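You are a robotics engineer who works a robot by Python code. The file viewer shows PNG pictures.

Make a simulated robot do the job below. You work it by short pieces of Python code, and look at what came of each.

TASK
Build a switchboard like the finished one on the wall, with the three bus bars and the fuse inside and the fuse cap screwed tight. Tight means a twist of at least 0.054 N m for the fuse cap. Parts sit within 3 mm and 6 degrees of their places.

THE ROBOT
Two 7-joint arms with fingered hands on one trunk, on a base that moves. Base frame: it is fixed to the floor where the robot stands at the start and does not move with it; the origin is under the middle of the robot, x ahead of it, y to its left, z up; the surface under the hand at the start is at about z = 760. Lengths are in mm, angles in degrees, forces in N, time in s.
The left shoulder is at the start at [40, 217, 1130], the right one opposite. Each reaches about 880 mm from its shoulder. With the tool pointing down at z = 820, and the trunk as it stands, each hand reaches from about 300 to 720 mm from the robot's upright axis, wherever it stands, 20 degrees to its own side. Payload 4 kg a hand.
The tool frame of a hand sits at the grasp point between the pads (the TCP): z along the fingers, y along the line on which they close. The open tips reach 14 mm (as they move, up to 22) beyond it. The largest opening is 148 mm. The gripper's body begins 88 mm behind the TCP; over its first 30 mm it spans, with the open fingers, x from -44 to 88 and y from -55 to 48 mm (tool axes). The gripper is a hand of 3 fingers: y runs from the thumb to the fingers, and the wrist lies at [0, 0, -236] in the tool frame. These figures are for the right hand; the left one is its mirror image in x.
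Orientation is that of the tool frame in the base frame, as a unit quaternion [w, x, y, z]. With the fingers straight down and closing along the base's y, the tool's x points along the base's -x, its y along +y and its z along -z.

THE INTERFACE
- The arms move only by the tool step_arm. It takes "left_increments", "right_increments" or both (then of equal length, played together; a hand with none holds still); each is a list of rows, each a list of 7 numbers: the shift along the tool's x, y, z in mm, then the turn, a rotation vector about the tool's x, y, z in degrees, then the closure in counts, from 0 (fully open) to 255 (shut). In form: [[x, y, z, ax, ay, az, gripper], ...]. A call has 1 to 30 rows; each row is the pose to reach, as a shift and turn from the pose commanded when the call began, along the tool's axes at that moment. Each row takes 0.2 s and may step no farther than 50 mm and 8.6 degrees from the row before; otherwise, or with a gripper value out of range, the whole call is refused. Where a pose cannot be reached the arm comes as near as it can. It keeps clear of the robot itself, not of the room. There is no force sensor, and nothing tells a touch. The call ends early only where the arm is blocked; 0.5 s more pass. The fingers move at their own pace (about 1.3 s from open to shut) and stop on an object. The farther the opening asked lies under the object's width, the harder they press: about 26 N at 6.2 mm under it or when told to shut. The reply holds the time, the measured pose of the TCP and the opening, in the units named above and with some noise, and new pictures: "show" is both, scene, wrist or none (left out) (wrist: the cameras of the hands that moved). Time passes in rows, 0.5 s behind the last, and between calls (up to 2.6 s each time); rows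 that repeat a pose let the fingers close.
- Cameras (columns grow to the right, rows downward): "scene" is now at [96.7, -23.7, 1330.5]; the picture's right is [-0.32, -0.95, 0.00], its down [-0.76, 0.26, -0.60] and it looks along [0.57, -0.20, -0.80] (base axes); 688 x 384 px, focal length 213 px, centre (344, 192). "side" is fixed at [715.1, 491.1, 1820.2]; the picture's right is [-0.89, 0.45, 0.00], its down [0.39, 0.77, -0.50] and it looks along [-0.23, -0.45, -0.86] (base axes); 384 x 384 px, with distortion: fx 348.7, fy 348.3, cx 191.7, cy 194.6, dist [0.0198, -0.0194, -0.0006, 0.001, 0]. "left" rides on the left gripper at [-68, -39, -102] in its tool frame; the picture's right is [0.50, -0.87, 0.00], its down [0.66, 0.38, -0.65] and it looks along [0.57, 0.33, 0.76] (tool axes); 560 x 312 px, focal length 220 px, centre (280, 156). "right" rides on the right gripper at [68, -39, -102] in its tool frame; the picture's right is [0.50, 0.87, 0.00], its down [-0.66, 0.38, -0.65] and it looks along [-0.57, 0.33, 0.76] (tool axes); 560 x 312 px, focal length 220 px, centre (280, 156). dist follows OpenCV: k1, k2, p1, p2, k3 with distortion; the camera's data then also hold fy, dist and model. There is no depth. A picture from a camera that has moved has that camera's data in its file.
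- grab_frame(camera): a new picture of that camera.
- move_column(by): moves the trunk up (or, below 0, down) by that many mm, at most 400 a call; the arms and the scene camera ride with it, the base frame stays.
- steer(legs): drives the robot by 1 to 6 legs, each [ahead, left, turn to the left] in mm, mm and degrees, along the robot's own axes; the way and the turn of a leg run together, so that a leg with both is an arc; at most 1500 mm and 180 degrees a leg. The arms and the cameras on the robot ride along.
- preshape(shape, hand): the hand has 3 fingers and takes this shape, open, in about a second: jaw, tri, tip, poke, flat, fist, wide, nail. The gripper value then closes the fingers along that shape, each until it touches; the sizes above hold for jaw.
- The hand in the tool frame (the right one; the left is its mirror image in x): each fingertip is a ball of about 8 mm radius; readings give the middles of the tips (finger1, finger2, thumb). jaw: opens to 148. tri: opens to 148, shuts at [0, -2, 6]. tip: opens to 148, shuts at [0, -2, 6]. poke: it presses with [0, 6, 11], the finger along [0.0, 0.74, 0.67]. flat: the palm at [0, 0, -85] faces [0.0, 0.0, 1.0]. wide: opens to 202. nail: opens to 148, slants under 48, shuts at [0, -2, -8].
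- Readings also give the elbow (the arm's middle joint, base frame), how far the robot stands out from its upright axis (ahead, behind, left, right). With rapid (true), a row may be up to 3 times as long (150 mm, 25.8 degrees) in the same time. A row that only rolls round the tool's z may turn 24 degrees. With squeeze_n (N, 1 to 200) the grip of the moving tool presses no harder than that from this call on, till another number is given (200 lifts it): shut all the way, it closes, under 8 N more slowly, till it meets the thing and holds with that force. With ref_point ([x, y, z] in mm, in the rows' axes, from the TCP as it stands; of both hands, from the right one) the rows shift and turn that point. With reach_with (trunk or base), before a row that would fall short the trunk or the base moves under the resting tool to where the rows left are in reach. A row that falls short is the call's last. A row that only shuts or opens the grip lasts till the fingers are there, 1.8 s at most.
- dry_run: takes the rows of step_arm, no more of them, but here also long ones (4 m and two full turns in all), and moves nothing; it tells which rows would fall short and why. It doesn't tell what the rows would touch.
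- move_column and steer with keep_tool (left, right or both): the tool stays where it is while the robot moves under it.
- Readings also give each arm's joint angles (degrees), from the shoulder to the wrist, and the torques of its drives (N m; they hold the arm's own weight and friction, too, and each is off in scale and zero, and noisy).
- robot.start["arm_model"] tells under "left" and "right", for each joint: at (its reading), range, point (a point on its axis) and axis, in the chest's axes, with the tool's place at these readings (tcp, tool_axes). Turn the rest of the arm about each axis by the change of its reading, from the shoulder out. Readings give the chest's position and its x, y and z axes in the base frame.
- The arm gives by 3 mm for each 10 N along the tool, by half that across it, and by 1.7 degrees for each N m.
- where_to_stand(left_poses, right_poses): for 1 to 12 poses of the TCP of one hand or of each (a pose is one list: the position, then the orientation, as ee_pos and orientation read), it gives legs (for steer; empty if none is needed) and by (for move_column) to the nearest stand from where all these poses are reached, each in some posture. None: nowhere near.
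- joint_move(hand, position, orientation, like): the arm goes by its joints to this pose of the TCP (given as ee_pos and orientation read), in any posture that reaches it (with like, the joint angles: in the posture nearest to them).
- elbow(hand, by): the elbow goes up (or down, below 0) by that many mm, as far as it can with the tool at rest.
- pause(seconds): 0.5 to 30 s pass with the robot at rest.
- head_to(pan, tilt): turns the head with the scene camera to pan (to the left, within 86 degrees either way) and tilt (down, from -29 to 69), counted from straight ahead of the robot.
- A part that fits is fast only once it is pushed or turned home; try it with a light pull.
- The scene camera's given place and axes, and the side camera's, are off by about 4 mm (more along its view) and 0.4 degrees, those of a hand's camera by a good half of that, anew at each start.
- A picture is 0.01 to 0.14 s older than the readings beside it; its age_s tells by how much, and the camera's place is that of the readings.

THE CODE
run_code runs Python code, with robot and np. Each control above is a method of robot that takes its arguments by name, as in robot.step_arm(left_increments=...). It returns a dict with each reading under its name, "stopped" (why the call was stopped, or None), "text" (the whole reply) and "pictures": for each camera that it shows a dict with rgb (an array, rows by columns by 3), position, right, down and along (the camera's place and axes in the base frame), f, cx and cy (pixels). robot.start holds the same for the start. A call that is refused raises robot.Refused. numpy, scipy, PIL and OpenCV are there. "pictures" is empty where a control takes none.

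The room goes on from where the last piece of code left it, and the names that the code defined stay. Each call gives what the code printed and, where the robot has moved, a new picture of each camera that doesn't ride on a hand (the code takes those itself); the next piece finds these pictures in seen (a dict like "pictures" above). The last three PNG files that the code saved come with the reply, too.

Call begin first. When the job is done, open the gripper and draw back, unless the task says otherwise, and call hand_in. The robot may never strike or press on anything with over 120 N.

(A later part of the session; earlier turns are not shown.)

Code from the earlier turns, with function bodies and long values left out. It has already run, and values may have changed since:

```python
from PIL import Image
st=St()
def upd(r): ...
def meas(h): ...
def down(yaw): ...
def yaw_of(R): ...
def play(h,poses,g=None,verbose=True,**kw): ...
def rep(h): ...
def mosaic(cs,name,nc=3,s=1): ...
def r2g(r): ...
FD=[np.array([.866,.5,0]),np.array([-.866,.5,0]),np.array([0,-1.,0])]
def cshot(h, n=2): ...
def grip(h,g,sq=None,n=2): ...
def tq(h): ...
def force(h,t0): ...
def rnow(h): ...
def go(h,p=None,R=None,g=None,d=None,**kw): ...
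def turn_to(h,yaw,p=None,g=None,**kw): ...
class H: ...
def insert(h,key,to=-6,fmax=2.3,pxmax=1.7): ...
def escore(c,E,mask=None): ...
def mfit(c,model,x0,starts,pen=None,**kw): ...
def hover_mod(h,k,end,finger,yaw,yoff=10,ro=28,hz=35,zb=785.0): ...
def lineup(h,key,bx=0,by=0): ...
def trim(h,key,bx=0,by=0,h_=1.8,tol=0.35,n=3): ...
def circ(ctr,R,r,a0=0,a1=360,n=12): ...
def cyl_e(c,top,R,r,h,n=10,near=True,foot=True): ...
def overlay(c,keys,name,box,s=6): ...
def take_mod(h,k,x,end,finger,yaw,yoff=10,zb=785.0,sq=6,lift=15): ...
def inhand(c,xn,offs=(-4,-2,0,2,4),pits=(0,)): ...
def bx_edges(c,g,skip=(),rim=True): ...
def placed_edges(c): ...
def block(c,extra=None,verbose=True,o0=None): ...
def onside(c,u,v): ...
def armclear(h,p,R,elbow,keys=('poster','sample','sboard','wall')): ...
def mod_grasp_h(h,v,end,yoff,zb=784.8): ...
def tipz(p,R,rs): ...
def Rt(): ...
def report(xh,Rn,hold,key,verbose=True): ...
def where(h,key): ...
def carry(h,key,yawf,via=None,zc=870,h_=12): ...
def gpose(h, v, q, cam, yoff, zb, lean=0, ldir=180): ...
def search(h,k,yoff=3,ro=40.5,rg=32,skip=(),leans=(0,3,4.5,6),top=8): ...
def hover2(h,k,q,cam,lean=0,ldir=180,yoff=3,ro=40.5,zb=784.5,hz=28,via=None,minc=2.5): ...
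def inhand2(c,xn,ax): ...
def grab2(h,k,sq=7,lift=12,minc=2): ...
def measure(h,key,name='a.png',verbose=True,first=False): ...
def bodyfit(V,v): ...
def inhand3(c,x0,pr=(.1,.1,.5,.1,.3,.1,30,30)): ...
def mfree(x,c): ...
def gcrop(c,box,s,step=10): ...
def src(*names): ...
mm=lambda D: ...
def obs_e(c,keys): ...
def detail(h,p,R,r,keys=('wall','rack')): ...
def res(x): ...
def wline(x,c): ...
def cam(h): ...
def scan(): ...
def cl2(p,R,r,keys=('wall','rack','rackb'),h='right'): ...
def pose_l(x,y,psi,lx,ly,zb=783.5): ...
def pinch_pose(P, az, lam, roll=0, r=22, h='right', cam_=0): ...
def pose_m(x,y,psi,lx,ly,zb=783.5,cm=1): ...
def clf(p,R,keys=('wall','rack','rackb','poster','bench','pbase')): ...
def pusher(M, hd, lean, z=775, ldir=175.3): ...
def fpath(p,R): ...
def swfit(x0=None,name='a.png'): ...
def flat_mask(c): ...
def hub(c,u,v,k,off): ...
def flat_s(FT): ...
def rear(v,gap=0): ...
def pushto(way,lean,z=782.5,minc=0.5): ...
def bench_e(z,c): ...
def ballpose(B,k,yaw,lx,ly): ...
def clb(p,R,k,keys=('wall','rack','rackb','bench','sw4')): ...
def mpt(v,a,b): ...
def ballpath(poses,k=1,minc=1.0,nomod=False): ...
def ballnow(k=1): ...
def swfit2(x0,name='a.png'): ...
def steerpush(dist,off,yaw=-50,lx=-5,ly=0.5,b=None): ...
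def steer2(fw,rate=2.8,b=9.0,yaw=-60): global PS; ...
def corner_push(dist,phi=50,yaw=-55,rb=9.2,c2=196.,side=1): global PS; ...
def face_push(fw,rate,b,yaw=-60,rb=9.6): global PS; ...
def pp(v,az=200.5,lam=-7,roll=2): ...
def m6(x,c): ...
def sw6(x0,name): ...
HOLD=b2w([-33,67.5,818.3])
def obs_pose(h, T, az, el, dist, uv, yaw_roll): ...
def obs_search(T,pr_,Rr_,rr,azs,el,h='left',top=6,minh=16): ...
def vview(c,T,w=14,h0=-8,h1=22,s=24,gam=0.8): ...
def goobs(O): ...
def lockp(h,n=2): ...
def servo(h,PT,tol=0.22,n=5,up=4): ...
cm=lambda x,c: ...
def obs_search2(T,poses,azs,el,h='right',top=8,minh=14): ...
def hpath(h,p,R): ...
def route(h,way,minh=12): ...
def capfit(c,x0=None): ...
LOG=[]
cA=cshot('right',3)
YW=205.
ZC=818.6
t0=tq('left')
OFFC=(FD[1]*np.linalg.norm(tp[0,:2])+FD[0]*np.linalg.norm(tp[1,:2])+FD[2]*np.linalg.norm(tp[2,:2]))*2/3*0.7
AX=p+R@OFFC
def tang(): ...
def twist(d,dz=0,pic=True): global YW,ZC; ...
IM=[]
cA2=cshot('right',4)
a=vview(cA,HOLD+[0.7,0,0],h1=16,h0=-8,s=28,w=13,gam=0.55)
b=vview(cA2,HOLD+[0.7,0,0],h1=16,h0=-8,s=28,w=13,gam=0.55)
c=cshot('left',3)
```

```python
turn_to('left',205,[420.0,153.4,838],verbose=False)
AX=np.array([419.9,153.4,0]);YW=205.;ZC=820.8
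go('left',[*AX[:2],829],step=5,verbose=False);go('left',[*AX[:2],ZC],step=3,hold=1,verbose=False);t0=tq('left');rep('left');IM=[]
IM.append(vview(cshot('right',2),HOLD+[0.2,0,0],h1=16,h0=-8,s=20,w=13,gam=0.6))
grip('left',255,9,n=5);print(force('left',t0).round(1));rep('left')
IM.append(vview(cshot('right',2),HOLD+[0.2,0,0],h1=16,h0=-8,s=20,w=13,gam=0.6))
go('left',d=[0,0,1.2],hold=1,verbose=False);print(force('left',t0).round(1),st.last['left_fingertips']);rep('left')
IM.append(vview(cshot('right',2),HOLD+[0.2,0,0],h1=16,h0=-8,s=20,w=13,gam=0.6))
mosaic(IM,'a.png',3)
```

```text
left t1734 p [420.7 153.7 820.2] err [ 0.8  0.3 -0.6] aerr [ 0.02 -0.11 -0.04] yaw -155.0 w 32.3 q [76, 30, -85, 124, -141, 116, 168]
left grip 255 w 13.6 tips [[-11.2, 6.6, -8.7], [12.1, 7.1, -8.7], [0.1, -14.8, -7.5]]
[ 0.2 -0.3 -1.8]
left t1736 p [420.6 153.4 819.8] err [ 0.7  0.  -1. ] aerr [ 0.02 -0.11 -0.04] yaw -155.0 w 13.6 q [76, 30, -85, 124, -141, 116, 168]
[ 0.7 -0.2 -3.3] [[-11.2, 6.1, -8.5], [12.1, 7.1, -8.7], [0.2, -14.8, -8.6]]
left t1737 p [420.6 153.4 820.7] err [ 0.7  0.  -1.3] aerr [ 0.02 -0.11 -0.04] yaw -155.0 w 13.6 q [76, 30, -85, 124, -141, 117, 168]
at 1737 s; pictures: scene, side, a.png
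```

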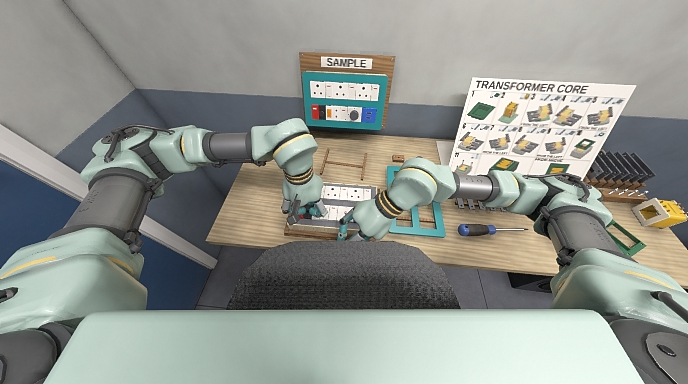

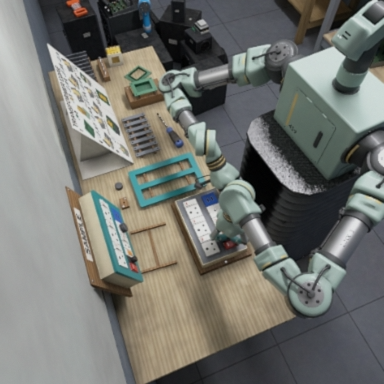

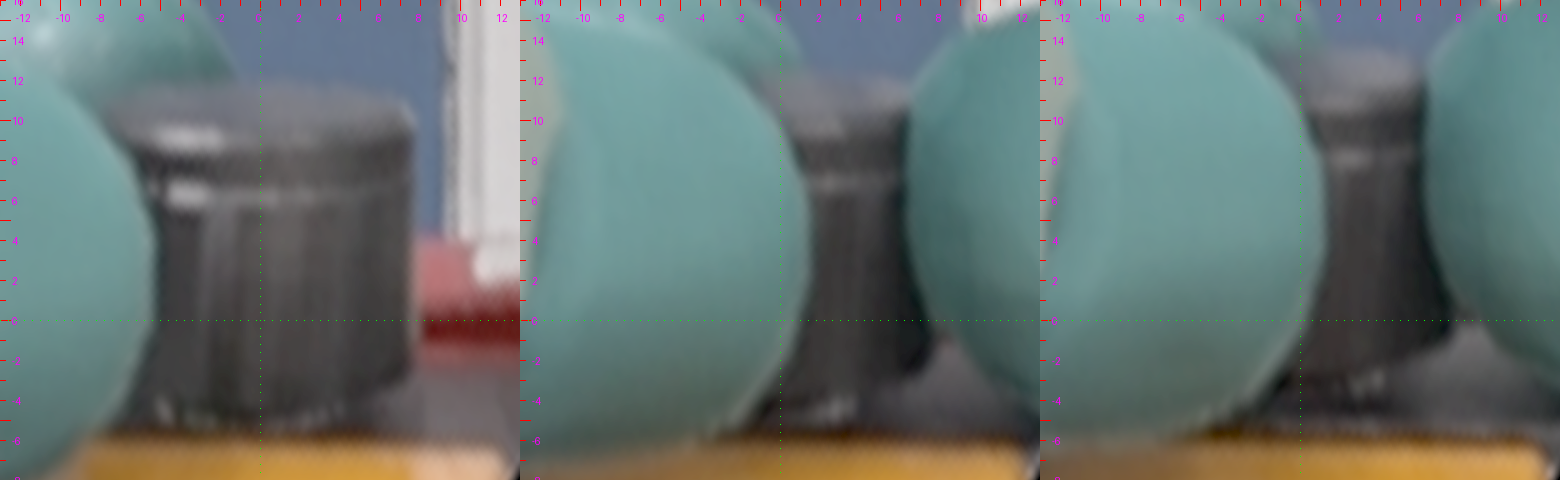

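```python
import inspect
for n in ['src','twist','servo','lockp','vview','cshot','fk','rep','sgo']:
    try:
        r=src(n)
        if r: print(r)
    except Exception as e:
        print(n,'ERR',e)
print(t0, tq('left'), force('left',t0))
print(st.cmd['left'][0], meas('left')[0])
print(len(LOG)); 
for l in LOG[-40:]: print(np.round(l,3))
```

```text
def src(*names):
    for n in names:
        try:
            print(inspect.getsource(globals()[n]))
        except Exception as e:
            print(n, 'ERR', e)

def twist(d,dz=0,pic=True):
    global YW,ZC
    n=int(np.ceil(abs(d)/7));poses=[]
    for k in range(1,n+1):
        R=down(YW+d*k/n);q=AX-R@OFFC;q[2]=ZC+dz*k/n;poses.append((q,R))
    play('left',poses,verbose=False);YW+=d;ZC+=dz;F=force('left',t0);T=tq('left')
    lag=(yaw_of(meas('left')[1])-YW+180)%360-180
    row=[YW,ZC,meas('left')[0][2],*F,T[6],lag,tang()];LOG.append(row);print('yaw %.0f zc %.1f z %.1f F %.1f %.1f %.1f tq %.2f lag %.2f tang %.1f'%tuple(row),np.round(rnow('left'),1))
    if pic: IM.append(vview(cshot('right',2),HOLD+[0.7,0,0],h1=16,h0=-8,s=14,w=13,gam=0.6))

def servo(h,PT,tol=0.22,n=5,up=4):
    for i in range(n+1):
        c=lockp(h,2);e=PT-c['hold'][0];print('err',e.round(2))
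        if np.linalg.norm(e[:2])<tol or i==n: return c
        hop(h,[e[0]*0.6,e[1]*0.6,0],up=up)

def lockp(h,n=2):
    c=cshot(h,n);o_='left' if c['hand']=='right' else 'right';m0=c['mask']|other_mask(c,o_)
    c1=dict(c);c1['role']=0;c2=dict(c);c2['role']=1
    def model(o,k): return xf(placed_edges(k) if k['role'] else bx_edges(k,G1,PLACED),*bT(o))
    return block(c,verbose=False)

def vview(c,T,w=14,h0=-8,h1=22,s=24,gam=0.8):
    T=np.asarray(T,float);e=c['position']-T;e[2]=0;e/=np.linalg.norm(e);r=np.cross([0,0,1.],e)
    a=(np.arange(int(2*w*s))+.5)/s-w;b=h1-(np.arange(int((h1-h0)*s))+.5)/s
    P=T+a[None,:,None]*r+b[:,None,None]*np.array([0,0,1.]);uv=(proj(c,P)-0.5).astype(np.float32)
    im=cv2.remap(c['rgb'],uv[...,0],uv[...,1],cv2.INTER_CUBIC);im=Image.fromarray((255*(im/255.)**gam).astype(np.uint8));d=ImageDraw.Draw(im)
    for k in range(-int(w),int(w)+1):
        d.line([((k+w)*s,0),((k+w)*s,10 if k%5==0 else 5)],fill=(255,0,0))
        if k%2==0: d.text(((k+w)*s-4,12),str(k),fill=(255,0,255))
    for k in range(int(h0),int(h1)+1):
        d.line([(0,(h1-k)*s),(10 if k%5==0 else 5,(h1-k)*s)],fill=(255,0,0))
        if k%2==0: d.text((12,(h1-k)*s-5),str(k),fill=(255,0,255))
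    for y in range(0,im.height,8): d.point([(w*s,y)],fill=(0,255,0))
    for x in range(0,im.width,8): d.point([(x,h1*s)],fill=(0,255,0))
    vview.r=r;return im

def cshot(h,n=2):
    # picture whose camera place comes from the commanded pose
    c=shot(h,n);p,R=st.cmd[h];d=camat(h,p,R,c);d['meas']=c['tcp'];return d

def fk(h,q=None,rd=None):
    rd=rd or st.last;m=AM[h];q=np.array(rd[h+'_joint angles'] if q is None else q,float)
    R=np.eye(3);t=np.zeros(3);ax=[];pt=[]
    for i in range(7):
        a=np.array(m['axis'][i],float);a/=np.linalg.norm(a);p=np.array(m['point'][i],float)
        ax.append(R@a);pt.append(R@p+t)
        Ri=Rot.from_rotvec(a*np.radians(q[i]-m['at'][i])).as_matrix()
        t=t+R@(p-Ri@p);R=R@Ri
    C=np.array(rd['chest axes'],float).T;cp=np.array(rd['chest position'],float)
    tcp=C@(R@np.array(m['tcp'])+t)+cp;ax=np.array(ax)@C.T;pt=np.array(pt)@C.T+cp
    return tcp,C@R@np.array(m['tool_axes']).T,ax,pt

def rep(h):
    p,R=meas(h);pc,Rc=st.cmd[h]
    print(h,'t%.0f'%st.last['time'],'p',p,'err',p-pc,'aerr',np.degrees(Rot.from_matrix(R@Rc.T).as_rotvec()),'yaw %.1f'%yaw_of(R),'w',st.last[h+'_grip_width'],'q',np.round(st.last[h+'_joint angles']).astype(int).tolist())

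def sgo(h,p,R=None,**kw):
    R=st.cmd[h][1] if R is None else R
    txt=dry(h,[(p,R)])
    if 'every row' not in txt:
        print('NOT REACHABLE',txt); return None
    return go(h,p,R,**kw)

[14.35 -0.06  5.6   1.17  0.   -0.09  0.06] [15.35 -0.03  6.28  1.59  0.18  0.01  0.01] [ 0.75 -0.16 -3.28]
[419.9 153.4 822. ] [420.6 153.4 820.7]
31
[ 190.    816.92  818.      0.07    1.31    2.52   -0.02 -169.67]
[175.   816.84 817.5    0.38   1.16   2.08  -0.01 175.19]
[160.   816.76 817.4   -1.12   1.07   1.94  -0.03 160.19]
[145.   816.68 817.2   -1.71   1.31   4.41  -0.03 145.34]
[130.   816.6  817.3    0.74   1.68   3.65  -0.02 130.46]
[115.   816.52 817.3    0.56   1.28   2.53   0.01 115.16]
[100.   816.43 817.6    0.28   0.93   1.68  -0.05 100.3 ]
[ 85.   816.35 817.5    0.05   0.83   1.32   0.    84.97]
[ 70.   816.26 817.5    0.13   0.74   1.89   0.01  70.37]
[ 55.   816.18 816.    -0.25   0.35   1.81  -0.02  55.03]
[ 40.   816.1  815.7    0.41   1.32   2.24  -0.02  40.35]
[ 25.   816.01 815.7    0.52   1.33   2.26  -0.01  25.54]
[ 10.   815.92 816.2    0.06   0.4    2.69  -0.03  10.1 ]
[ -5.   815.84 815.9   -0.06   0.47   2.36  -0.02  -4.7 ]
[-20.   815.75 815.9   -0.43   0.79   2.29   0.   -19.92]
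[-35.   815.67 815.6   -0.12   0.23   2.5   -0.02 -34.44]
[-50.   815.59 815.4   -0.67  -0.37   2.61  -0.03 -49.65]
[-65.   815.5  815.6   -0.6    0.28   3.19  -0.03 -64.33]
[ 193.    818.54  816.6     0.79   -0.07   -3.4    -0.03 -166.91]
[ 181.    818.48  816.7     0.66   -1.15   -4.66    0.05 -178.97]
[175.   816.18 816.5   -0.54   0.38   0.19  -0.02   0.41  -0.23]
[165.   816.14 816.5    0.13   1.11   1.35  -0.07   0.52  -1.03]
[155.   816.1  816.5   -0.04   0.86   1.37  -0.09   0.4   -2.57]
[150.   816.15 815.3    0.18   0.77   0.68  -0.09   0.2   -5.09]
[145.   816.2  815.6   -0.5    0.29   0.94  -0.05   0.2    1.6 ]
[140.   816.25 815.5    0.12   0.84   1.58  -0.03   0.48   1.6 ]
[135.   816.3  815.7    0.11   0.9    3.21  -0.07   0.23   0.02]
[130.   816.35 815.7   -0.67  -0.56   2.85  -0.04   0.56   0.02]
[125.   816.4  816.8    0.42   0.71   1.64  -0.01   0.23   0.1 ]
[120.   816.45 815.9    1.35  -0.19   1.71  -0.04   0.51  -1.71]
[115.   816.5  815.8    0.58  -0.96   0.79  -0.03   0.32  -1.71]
at 1737 s; pictures: none, as the robot has not moved
```

```python
ims=[]
for z in (820.8,819.8,819.0):
    go('left',[419.9,153.4,z],verbose=False,hold=2)
    print(z,meas('left')[0],force('left',t0).round(1),rnow('left'),st.last['left_fingertips'])
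    ims.append(vview(cshot('right',3),HOLD+[0.2,0,0],h1=18,h0=-10,s=16,w=14,gam=0.6))
W=sum(i.width for i in ims);m=Image.new('RGB',(W,ims[0].height));x=0
for i in ims: m.paste(i,(x,0));x+=i.width
m.save('a.png')
c=cshot('right',3);Image.fromarray(c['rgb']).resize((1120,624),Image.BICUBIC).save('b.png')
```

```text
820.8 [420.7 153.3 819.9] [ 0.2  0.1 -1.1] [np.float64(12.753430910935299), np.float64(14.029255147726126), np.float64(14.801351289662712)] [[-11.2, 6.1, -8.5], [12.1, 7.1, -8.7], [0.2, -14.8, -8.6]]
819.8 [420.  153.3 818.4] [ 0.4  0.2 -0.7] [np.float64(12.753430910935299), np.float64(14.029255147726126), np.float64(14.801351289662712)] [[-11.2, 6.1, -8.5], [12.1, 7.1, -8.7], [0.2, -14.8, -8.6]]
819.0 [420.  153.3 818.5] [ 0.3  0.3 -1.1] [np.float64(12.753430910935299), np.float64(14.029255147726126), np.float64(14.801351289662712)] [[-11.2, 6.1, -8.5], [12.1, 7.1, -8.7], [0.2, -14.8, -8.6]]
at 1739 s; pictures: scene, side, a.png, b.png
```

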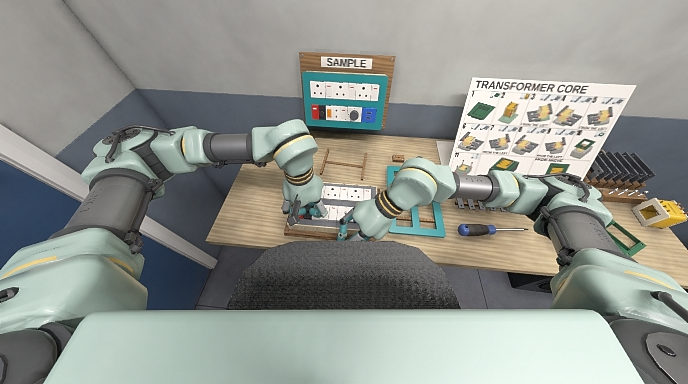

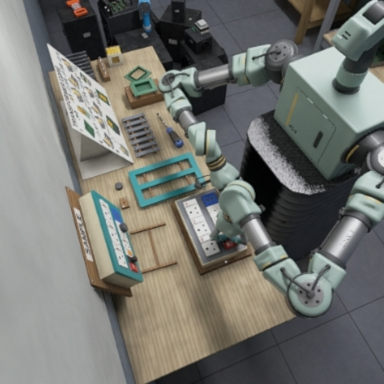

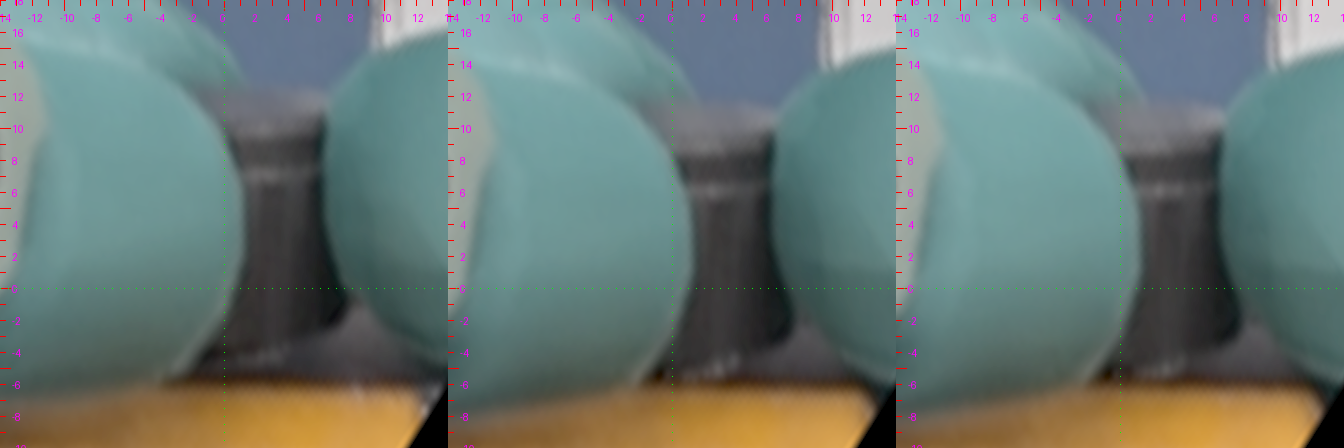

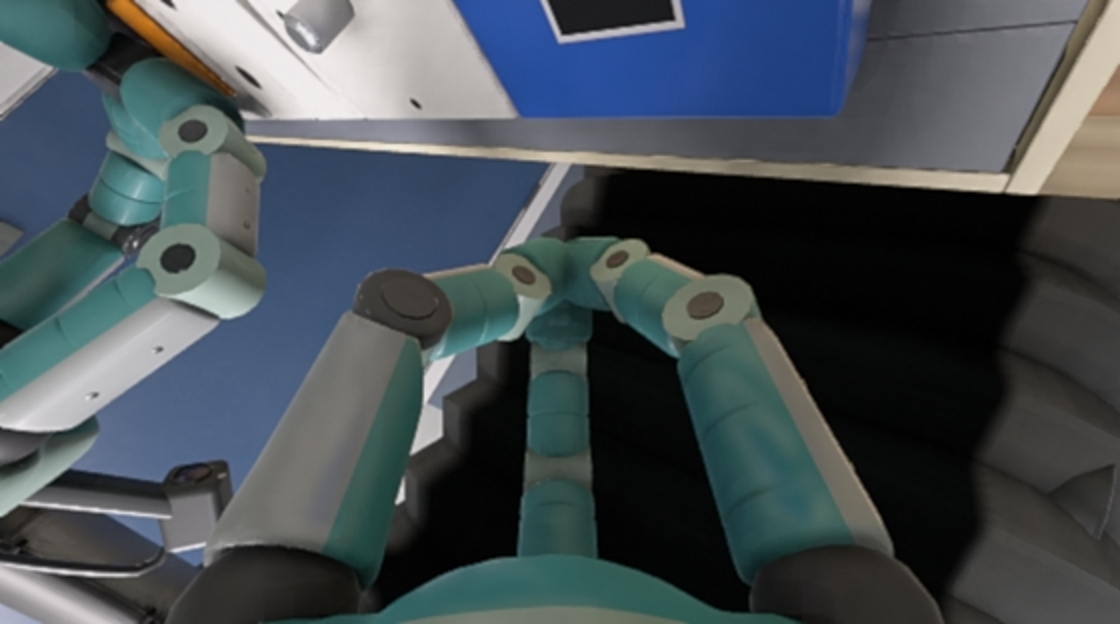

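```python
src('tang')
def circ3(h='left'):
    P=np.array(st.last[h+'_fingertips'])[:,:2];A=2*(P[1:]-P[0]);b=(P[1:]**2).sum(1)-(P[0]**2).sum();c=np.linalg.solve(A,b);return c,np.linalg.norm(P[0]-c)
c3,r3=circ3();print(c3,r3)
OFFC=np.array([c3[0],c3[1],0]);p,R=st.cmd['left'];AX=p+R@OFFC;AX[2]=0;print(AX)
ZC=818.8;YW=205.;IM=[];LOG2=len(LOG)
def tavg(n=4):
    v=[tq('left')[6]]
    for i in range(n-1):
        upd(robot.pause(seconds=0.5));v.append(tq('left')[6])
    return np.mean(v)
print(tavg(6))
for k in range(6):
    twist(-12,-0.05);print('   avg %.3f'%tavg())
def strip(ims,name='a.png',per=4):
    w,h=ims[0].size;rows=int(np.ceil(len(ims)/per));m=Image.new('RGB',(w*min(per,len(ims)),h*rows))
    for i,im in enumerate(ims): m.paste(im,((i%per)*w,(i//per)*h))
    m.save(name)
strip(IM,per=3)
```

```text
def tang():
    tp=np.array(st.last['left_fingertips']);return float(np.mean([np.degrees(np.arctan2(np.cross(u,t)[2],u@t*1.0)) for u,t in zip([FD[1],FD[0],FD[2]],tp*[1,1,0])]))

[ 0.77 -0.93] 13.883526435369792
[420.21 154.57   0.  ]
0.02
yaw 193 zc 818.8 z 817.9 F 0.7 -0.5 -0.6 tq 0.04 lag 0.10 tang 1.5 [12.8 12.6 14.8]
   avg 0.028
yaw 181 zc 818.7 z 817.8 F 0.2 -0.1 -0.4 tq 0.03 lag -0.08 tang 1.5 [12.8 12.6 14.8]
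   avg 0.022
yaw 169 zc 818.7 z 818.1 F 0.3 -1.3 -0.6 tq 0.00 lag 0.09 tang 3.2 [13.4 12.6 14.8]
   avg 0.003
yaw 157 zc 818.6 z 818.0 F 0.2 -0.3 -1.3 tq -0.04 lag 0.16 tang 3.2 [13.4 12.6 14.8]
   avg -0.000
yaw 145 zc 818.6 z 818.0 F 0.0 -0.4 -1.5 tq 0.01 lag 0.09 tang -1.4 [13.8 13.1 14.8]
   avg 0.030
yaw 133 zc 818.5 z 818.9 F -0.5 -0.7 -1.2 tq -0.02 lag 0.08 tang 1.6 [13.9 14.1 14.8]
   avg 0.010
at 1756 s; pictures: scene, side, a.png
```

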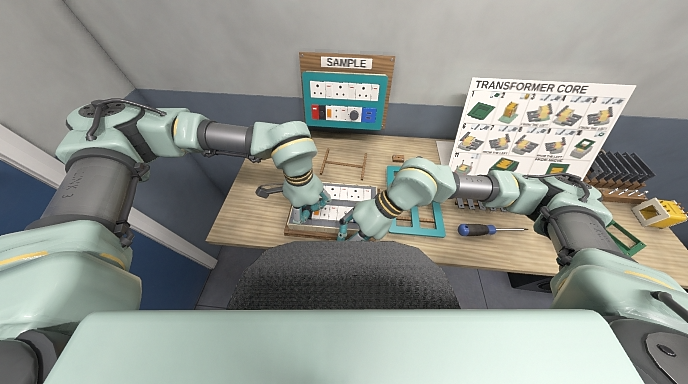

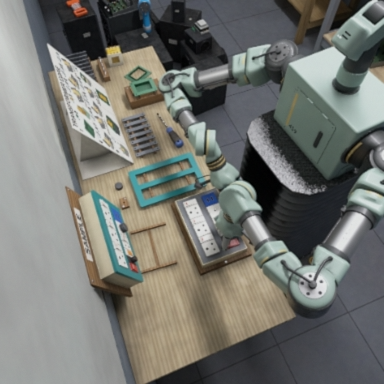

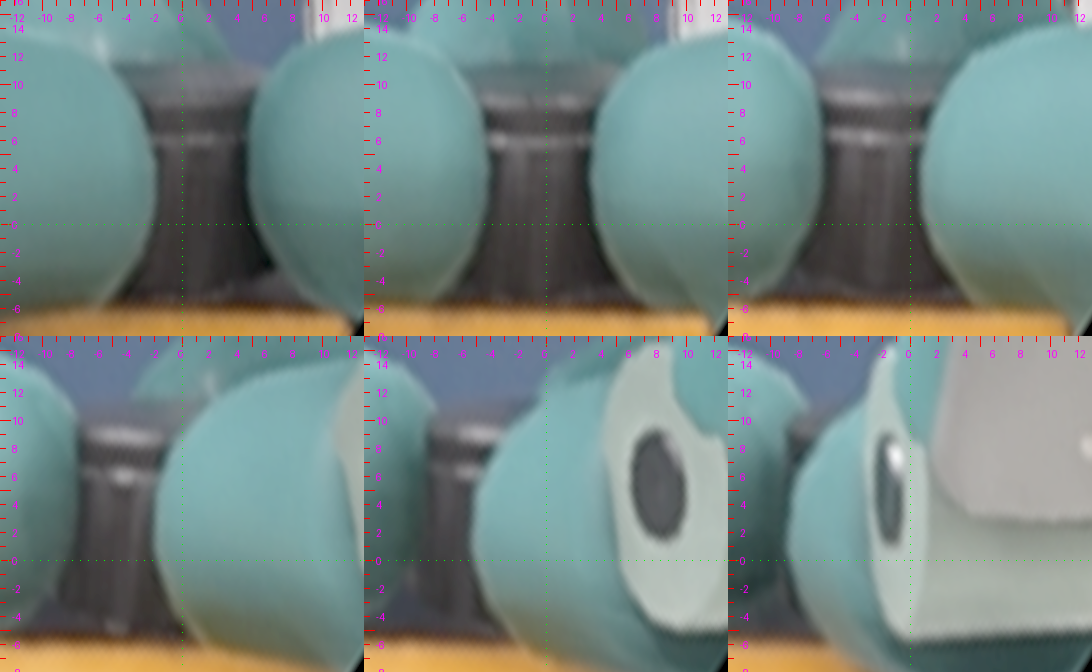

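```python
IM=[]
twist(-12,-0.7);print('   avg %.3f'%tavg())
for k in range(7):
    twist(-12,-0.05);a=tavg();print('   avg %.3f'%a)
    if a<-0.07: break
strip(IM,per=4)
```

```text
yaw 121 zc 817.8 z 817.8 F 0.3 -1.9 -0.4 tq -0.03 lag 0.18 tang 1.7 [13.3 14.1 14.8]
   avg 0.018
yaw 109 zc 817.8 z 817.6 F 0.4 -0.2 -0.6 tq -0.01 lag 0.22 tang 0.1 [12.6 13.3 14.8]
   avg 0.010
yaw 97 zc 817.7 z 817.7 F 0.3 -1.2 -1.7 tq -0.04 lag -0.03 tang 0.1 [12.6 13.3 14.8]
   avg 0.000
yaw 85 zc 817.7 z 817.8 F 0.1 -1.1 -1.0 tq 0.01 lag 0.22 tang 0.1 [12.6 13.3 14.8]
   avg 0.018
yaw 73 zc 817.6 z 816.4 F 0.2 -1.2 -0.9 tq 0.00 lag 0.17 tang 0.1 [12.6 13.3 14.8]
   avg 0.022
yaw 61 zc 817.6 z 816.4 F -0.4 -0.3 0.4 tq -0.02 lag 0.08 tang -0.8 [13.1 13.3 14.8]
   avg 0.020
yaw 49 zc 817.5 z 816.4 F -1.1 -0.7 -1.7 tq -0.01 lag 0.29 tang -0.8 [13.1 13.3 14.8]
   avg 0.023
yaw 37 zc 817.5 z 817.6 F -2.0 -0.2 -0.5 tq -0.02 lag 0.20 tang -1.9 [13.3 13.3 14.8]
   avg 0.020
at 1775 s; pictures: scene, side, a.png
```

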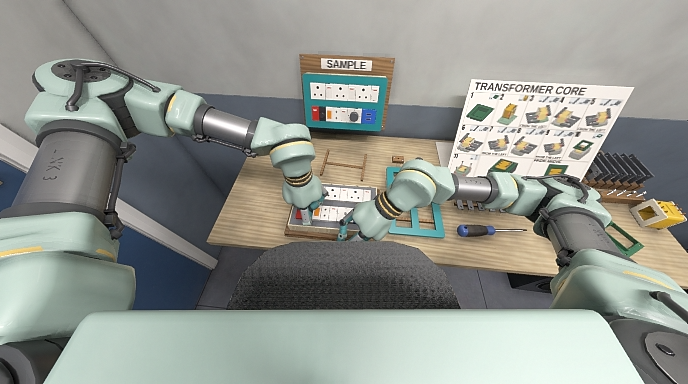

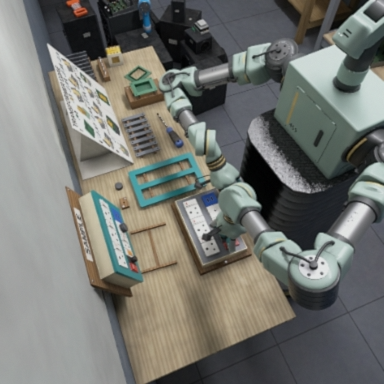

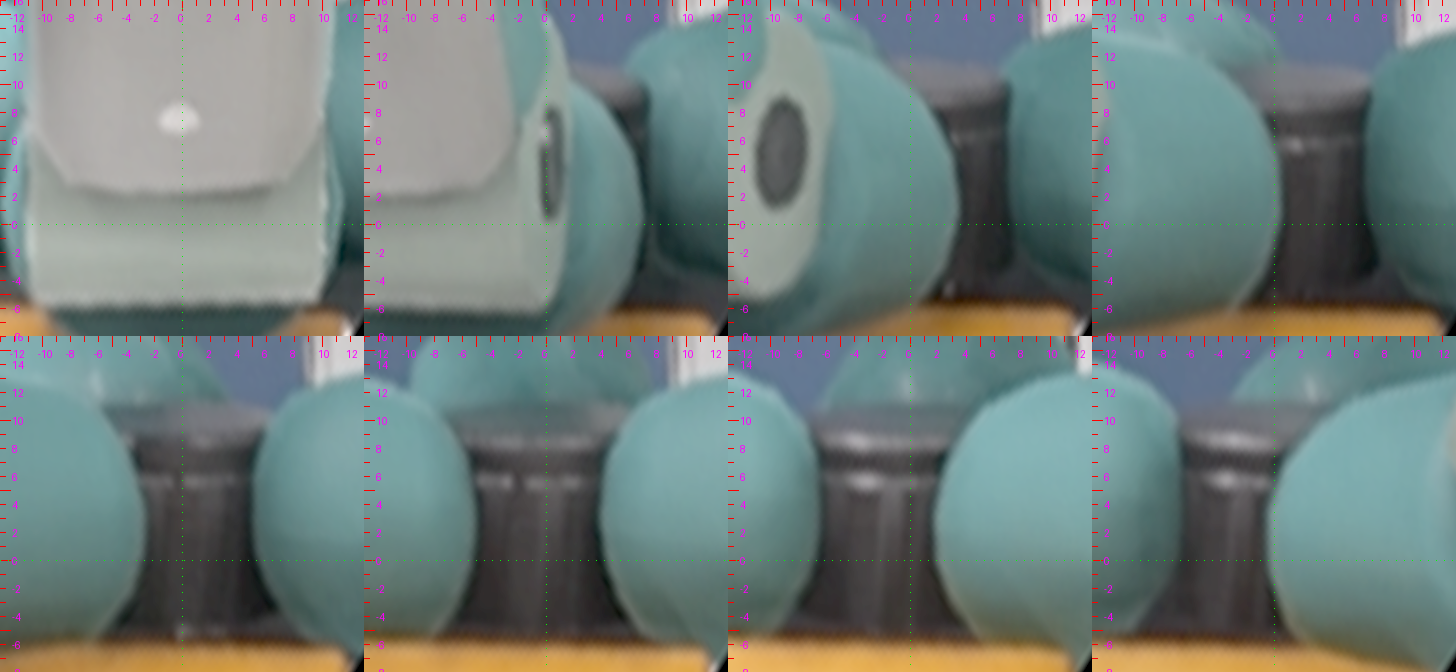

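```python
IM=[]
for k in range(8):
    twist(-12,-0.05);a=tavg();print('   avg %.3f'%a)
    if a<-0.07: break
strip(IM,per=4)
```

```text
yaw 25 zc 817.4 z 816.8 F -1.9 -0.3 -0.5 tq -0.03 lag -0.18 tang 1.8 [13.5 13.8 14.8]
   avg 0.020
yaw 13 zc 817.4 z 816.4 F -0.8 0.1 -0.6 tq -0.02 lag 0.21 tang -0.6 [13.5 13.7 14.8]
   avg 0.013
yaw 1 zc 817.3 z 816.3 F -1.4 -0.7 -2.0 tq 0.06 lag 0.03 tang 0.5 [12.2 13.7 14.8]
   avg 0.033
yaw -11 zc 817.3 z 816.2 F -0.8 0.0 -0.8 tq -0.02 lag -0.14 tang 1.0 [13.3 13.6 14.8]
   avg 0.013
yaw -23 zc 817.2 z 816.6 F -0.8 -0.3 -1.8 tq -0.03 lag 0.27 tang 1.0 [13.3 13.4 14.8]
   avg 0.018
yaw -35 zc 817.2 z 816.6 F -2.0 -0.8 -0.9 tq 0.07 lag 0.09 tang 1.8 [12.9 13.5 14.8]
   avg 0.035
yaw -47 zc 817.1 z 816.8 F -0.7 -0.2 -1.5 tq 0.02 lag -0.13 tang 1.8 [12.9 13.5 14.8]
   avg 0.022
yaw -59 zc 817.1 z 816.3 F -0.6 -0.1 -0.3 tq -0.03 lag 0.33 tang 0.2 [12.2 14.  14.8]
   avg 0.010
at 1794 s; pictures: scene, side, a.png
```

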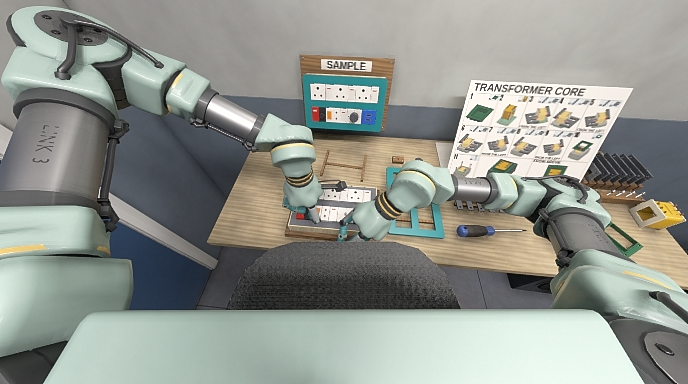

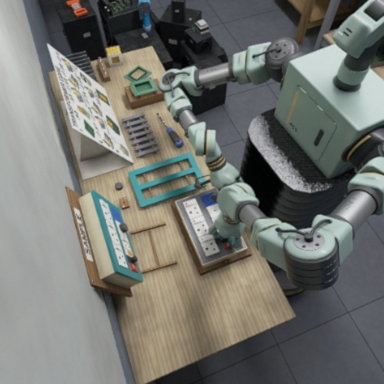

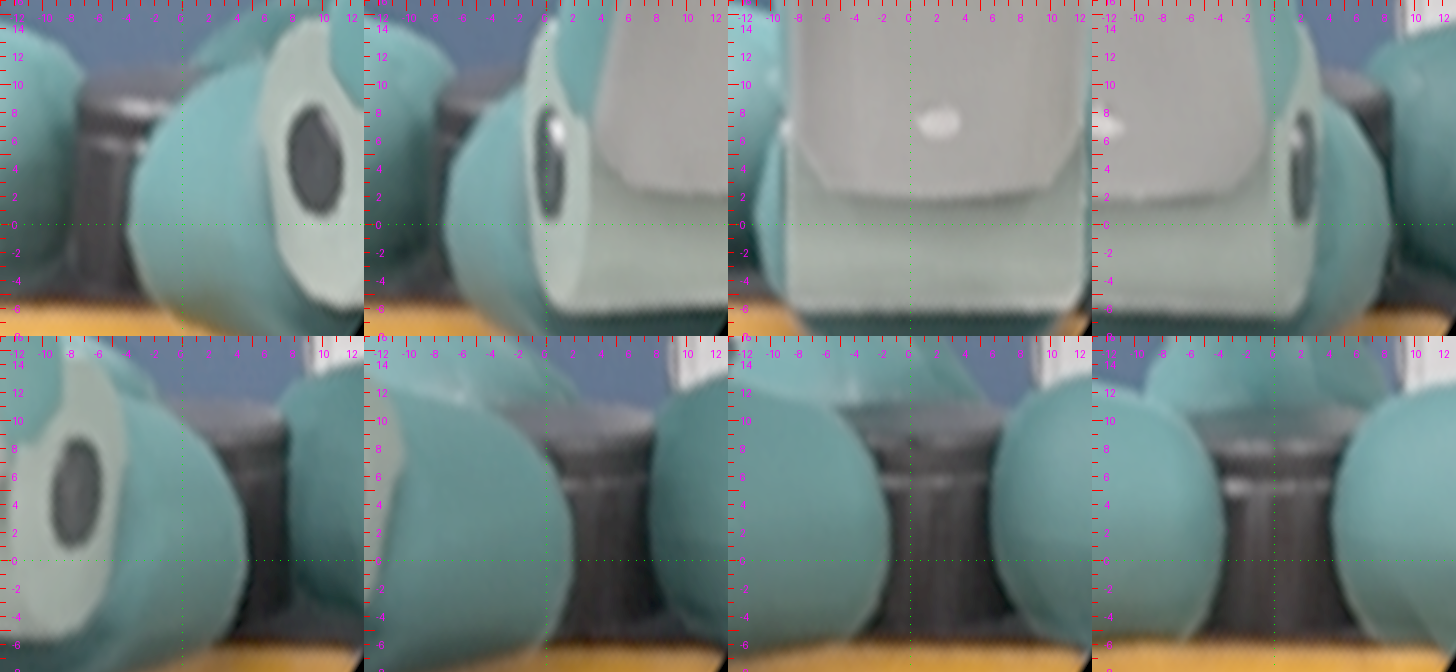

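```python
go('left',d=[0,0,1.5],verbose=False)
grip('left',r2g(24))
go('left',d=[0,0,24],verbose=False)
c=cshot('right',4)
vview(c,HOLD+[0.2,0,0],h1=16,h0=-10,s=26,w=18,gam=0.55).save('a.png')
turn_to('left',205,verbose=False);rep('left')
```

```text
left grip 199.86486486486487 w 31.3 tips [[-19.4, 12.5, -8.0], [20.0, 11.8, -8.1], [0.1, -24.2, -8.5]]
left t1805 p [421.8 153.4 842.5] err [ 0.4  -0.98 -0.05] aerr [0.22 0.05 0.07] yaw -154.9 w 31.3 q [80, 30, -88, 124, -136, 112, 171]
at 1805 s; pictures: scene, side, a.png
```

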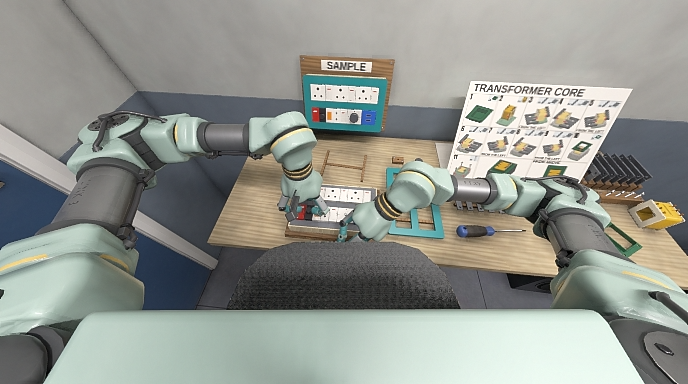

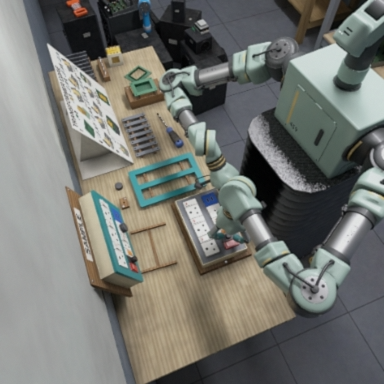

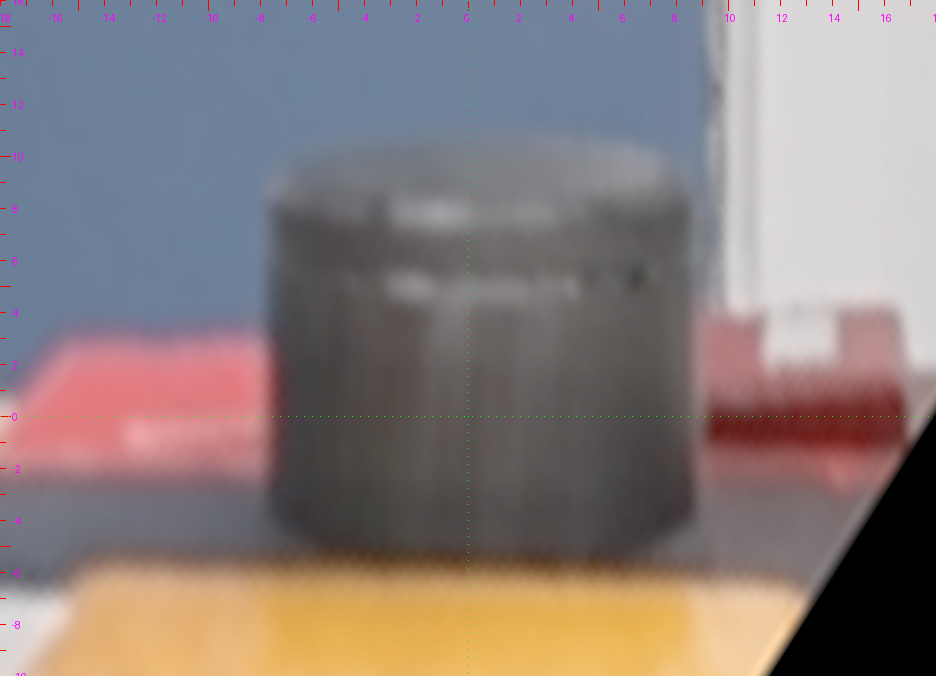

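```python
go('left',[419.9,153.6,830],verbose=False)
go('left',[419.9,153.6,817.5],step=6,verbose=False,hold=2);rep('left')
t0=np.mean([ (upd(robot.pause(seconds=0.5)),tq('left'))[1] for i in range(5)],0);print(t0)
grip('left',255,9)
c3,r3=circ3();print(c3,r3,force('left',t0))
OFFC=np.array([c3[0],c3[1],0]);p,R=st.cmd['left'];AX=p+R@OFFC;AX[2]=0;print(AX)
ZC=817.5;YW=205.;IM=[]
print(tavg(5))
for k in range(8):
    twist(-8,-0.03);a=tavg();print('   avg %.3f'%a)
    if a<-0.08: break
strip(IM,per=4)
```

```text
left t1806 p [419.8 152.8 817.7] err [-0.1 -0.8  0.2] aerr [ 0.14 -0.09 -0.04] yaw -155.0 w 31.4 q [78, 30, -90, 123, -138, 111, 171]
[14.56  0.58  5.7   1.26  0.11 -0.01  0.02]
left grip 255 w 13.5 tips [[-11.6, 7.0, -9.3], [10.6, 7.3, -9.3], [-0.2, -15.3, -7.8]]
[-0.39 -1.33] 13.97035633038703 [ 0.76  0.22 -0.54]
[418.99 154.64   0.  ]
0.024
yaw 197 zc 817.5 z 815.2 F 0.6 -1.2 -1.9 tq 0.01 lag 0.25 tang -3.0 [13.5 13.4 14.9]
   avg 0.015
yaw 189 zc 817.4 z 816.1 F 0.8 -0.8 -2.5 tq 0.01 lag 0.40 tang -0.5 [12.9 13.2 16.4]
   avg 0.018
yaw 181 zc 817.4 z 816.2 F 0.2 -0.3 -1.4 tq -0.01 lag 0.37 tang 0.7 [13.3 13.3 16. ]
   avg 0.015
yaw 173 zc 817.4 z 817.2 F -0.2 -0.9 -0.3 tq 0.00 lag 0.12 tang 0.7 [13.3 13.3 16. ]
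   avg 0.013
yaw 165 zc 817.4 z 817.7 F 0.2 0.1 0.1 tq -0.01 lag 0.41 tang 2.8 [13.3 12.8 15.9]
   avg 0.007
yaw 157 zc 817.3 z 817.8 F -0.2 -0.4 -0.2 tq -0.02 lag 0.40 tang 1.1 [12.9 13.9 15.9]
   avg -0.003
yaw 149 zc 817.3 z 817.8 F -0.6 -1.0 -0.5 tq -0.02 lag 0.26 tang 2.7 [12.4 12.2 15.9]
   avg 0.010
yaw 141 zc 817.3 z 817.3 F -0.3 -0.1 0.2 tq -0.02 lag 0.35 tang 2.7 [12.4 12.2 15.9]
   avg 0.007
at 1831 s; pictures: scene, side, a.png
```

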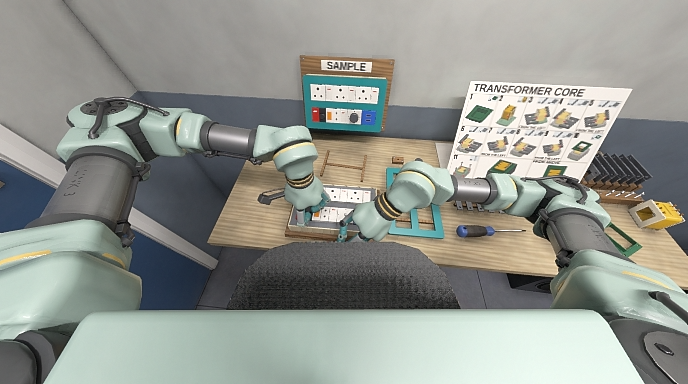

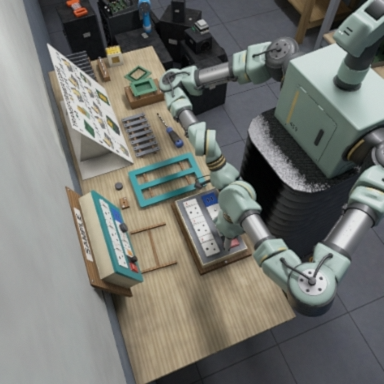

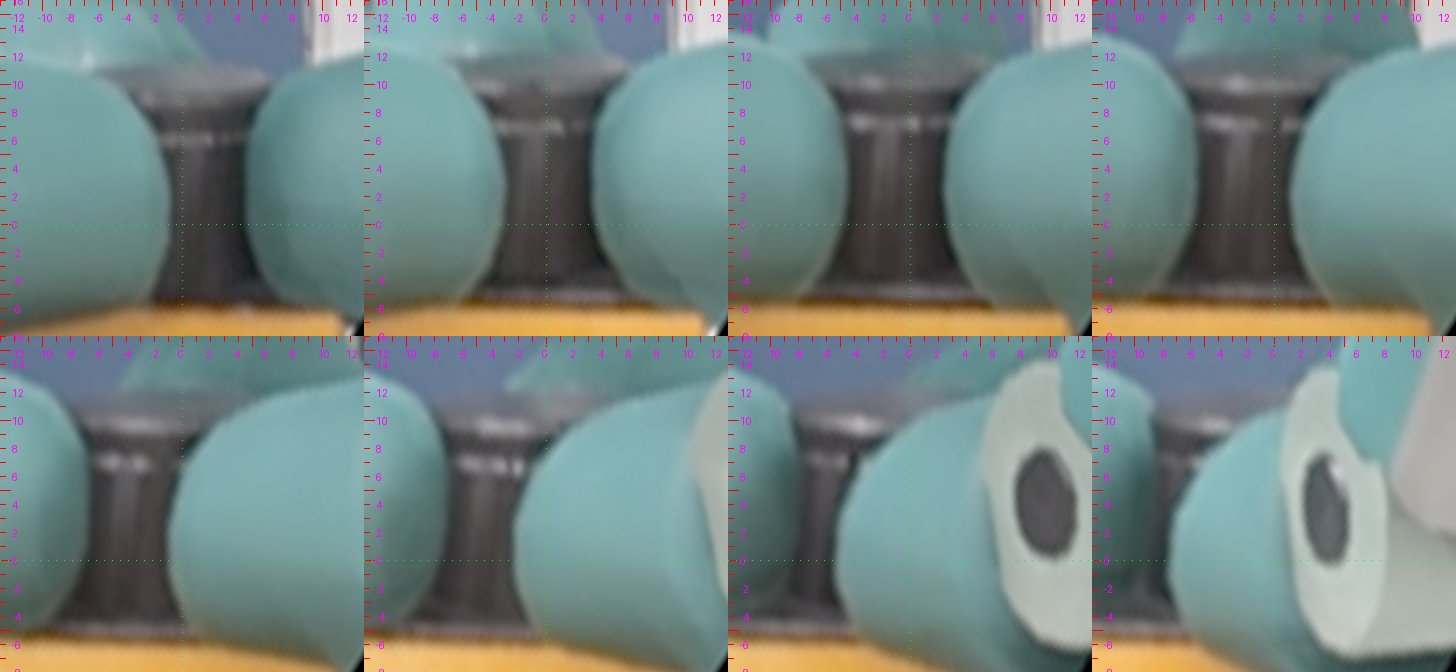

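```python
IM=[]
def sv(s=16,w=16,h1=16,h0=-10,n=3): return vview(cshot('right',n),HOLD+[0.2,0,0],h1=h1,h0=h0,s=s,w=w,gam=0.55)
IM.append(sv())
grip('left',r2g(24));IM.append(sv())
go('left',d=[0,0,24],verbose=False);IM.append(sv())
strip(IM,per=3)
turn_to('left',205,verbose=False);rep('left')
```

```text
left grip 199.86486486486487 w 35.0 tips [[-20.2, 12.1, -9.1], [21.5, 11.8, -7.5], [1.0, -26.6, -8.2]]
left t1836 p [418.5 153.4 841.1] err [ 0.05  0.03 -0.16] aerr [0.   0.   0.29] yaw -154.7 w 32.3 q [81, 30, -89, 124, -135, 111, 172]
at 1836 s; pictures: scene, side, a.png
```

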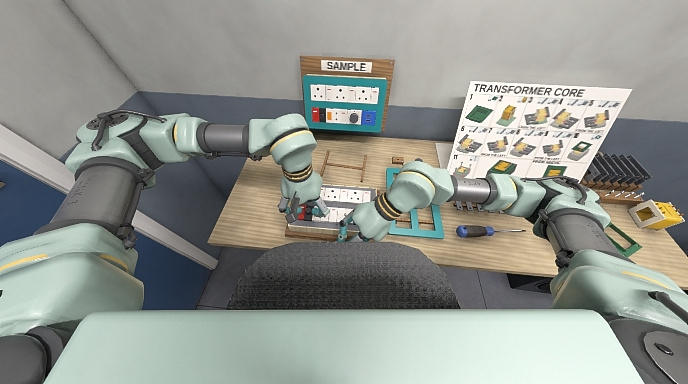

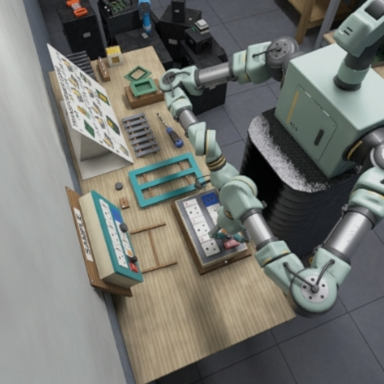

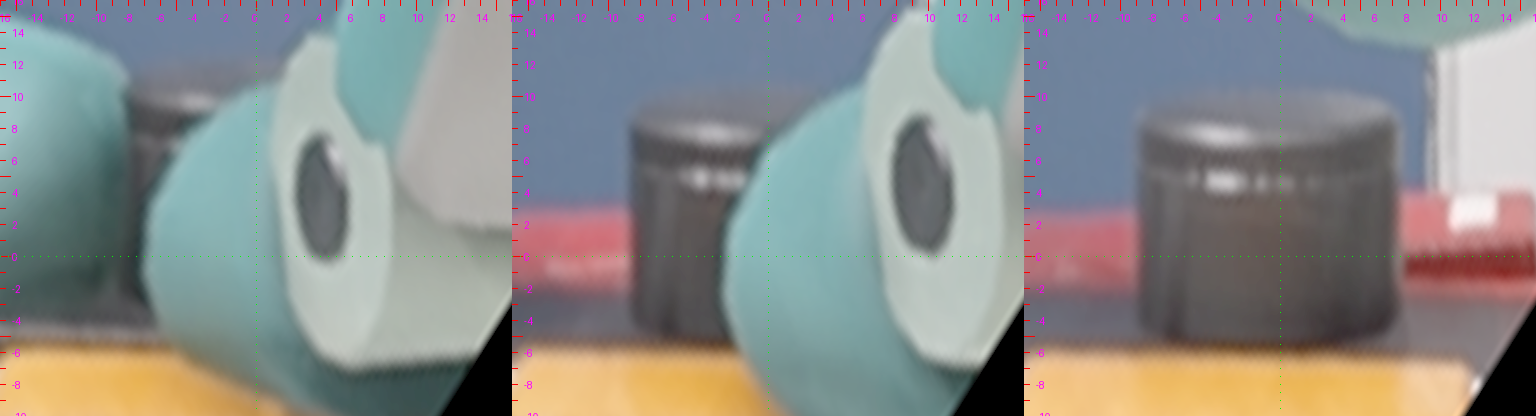

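```python
go('left',[419.4,154.0,830],verbose=False)
go('left',[419.4,154.0,819.5],step=6,verbose=False,hold=2);rep('left')
def tmean(n=5): return np.mean([ (upd(robot.pause(seconds=0.5)),tq('left'))[1] for i in range(n)],0)
t0=tmean();IM=[]
grip('left',255,9);print(circ3(),force('left',t0))
IM.append(sv(s=14,h1=20))
for k in range(6):
    go('left',d=[0,0,1.3],verbose=False,hold=2);F=force('left',t0);print(st.cmd['left'][0][2],meas('left')[0],F.round(1),np.array(st.last['left_fingertips'])[:,2]);IM.append(sv(s=14,h1=20))
    if F[2]<-5.5: break
strip(IM,per=4)
```

```text
left t1838 p [419.6 152.9 819.4] err [ 0.2 -1.1 -0.1] aerr [ 0.02 -0.11  0.29] yaw -154.7 w 32.3 q [78, 30, -91, 123, -138, 110, 172]
left grip 255 w 14.0 tips [[-11.7, 7.9, -8.5], [12.9, 7.4, -8.9], [-0.3, -15.4, -7.7]]
(array([ 0.43, -0.6 ]), np.float64(14.815220954212243)) [ 0.34  0.34 -0.12]
820.8 [418.2 153.5 820.5] [ 0.6 -0.1 -1.6] [-8.5 -8.9 -7.7]
822.0999999999999 [419.8 153.9 822.2] [ 0.2 -0.2 -0.2] [-8.5 -8.9 -7.7]
823.3999999999999 [418.7 154.  823.7] [ 0.5 -0.2 -1.4] [-8.5 -8.9 -7.7]
824.6999999999998 [419.4 153.9 824.3] [ 0.2  0.1 -0.4] [-8.5 -8.9 -7.7]
825.9999999999998 [419.  153.7 826.7] [ 0.3  0.3 -0.4] [-8.5 -8.9 -7.7]
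827.2999999999997 [419.4 153.1 826.9] [ 0.2  0.1 -1. ] [-8.5 -8.9 -7.7]
at 1846 s; pictures: scene, side, a.png
```

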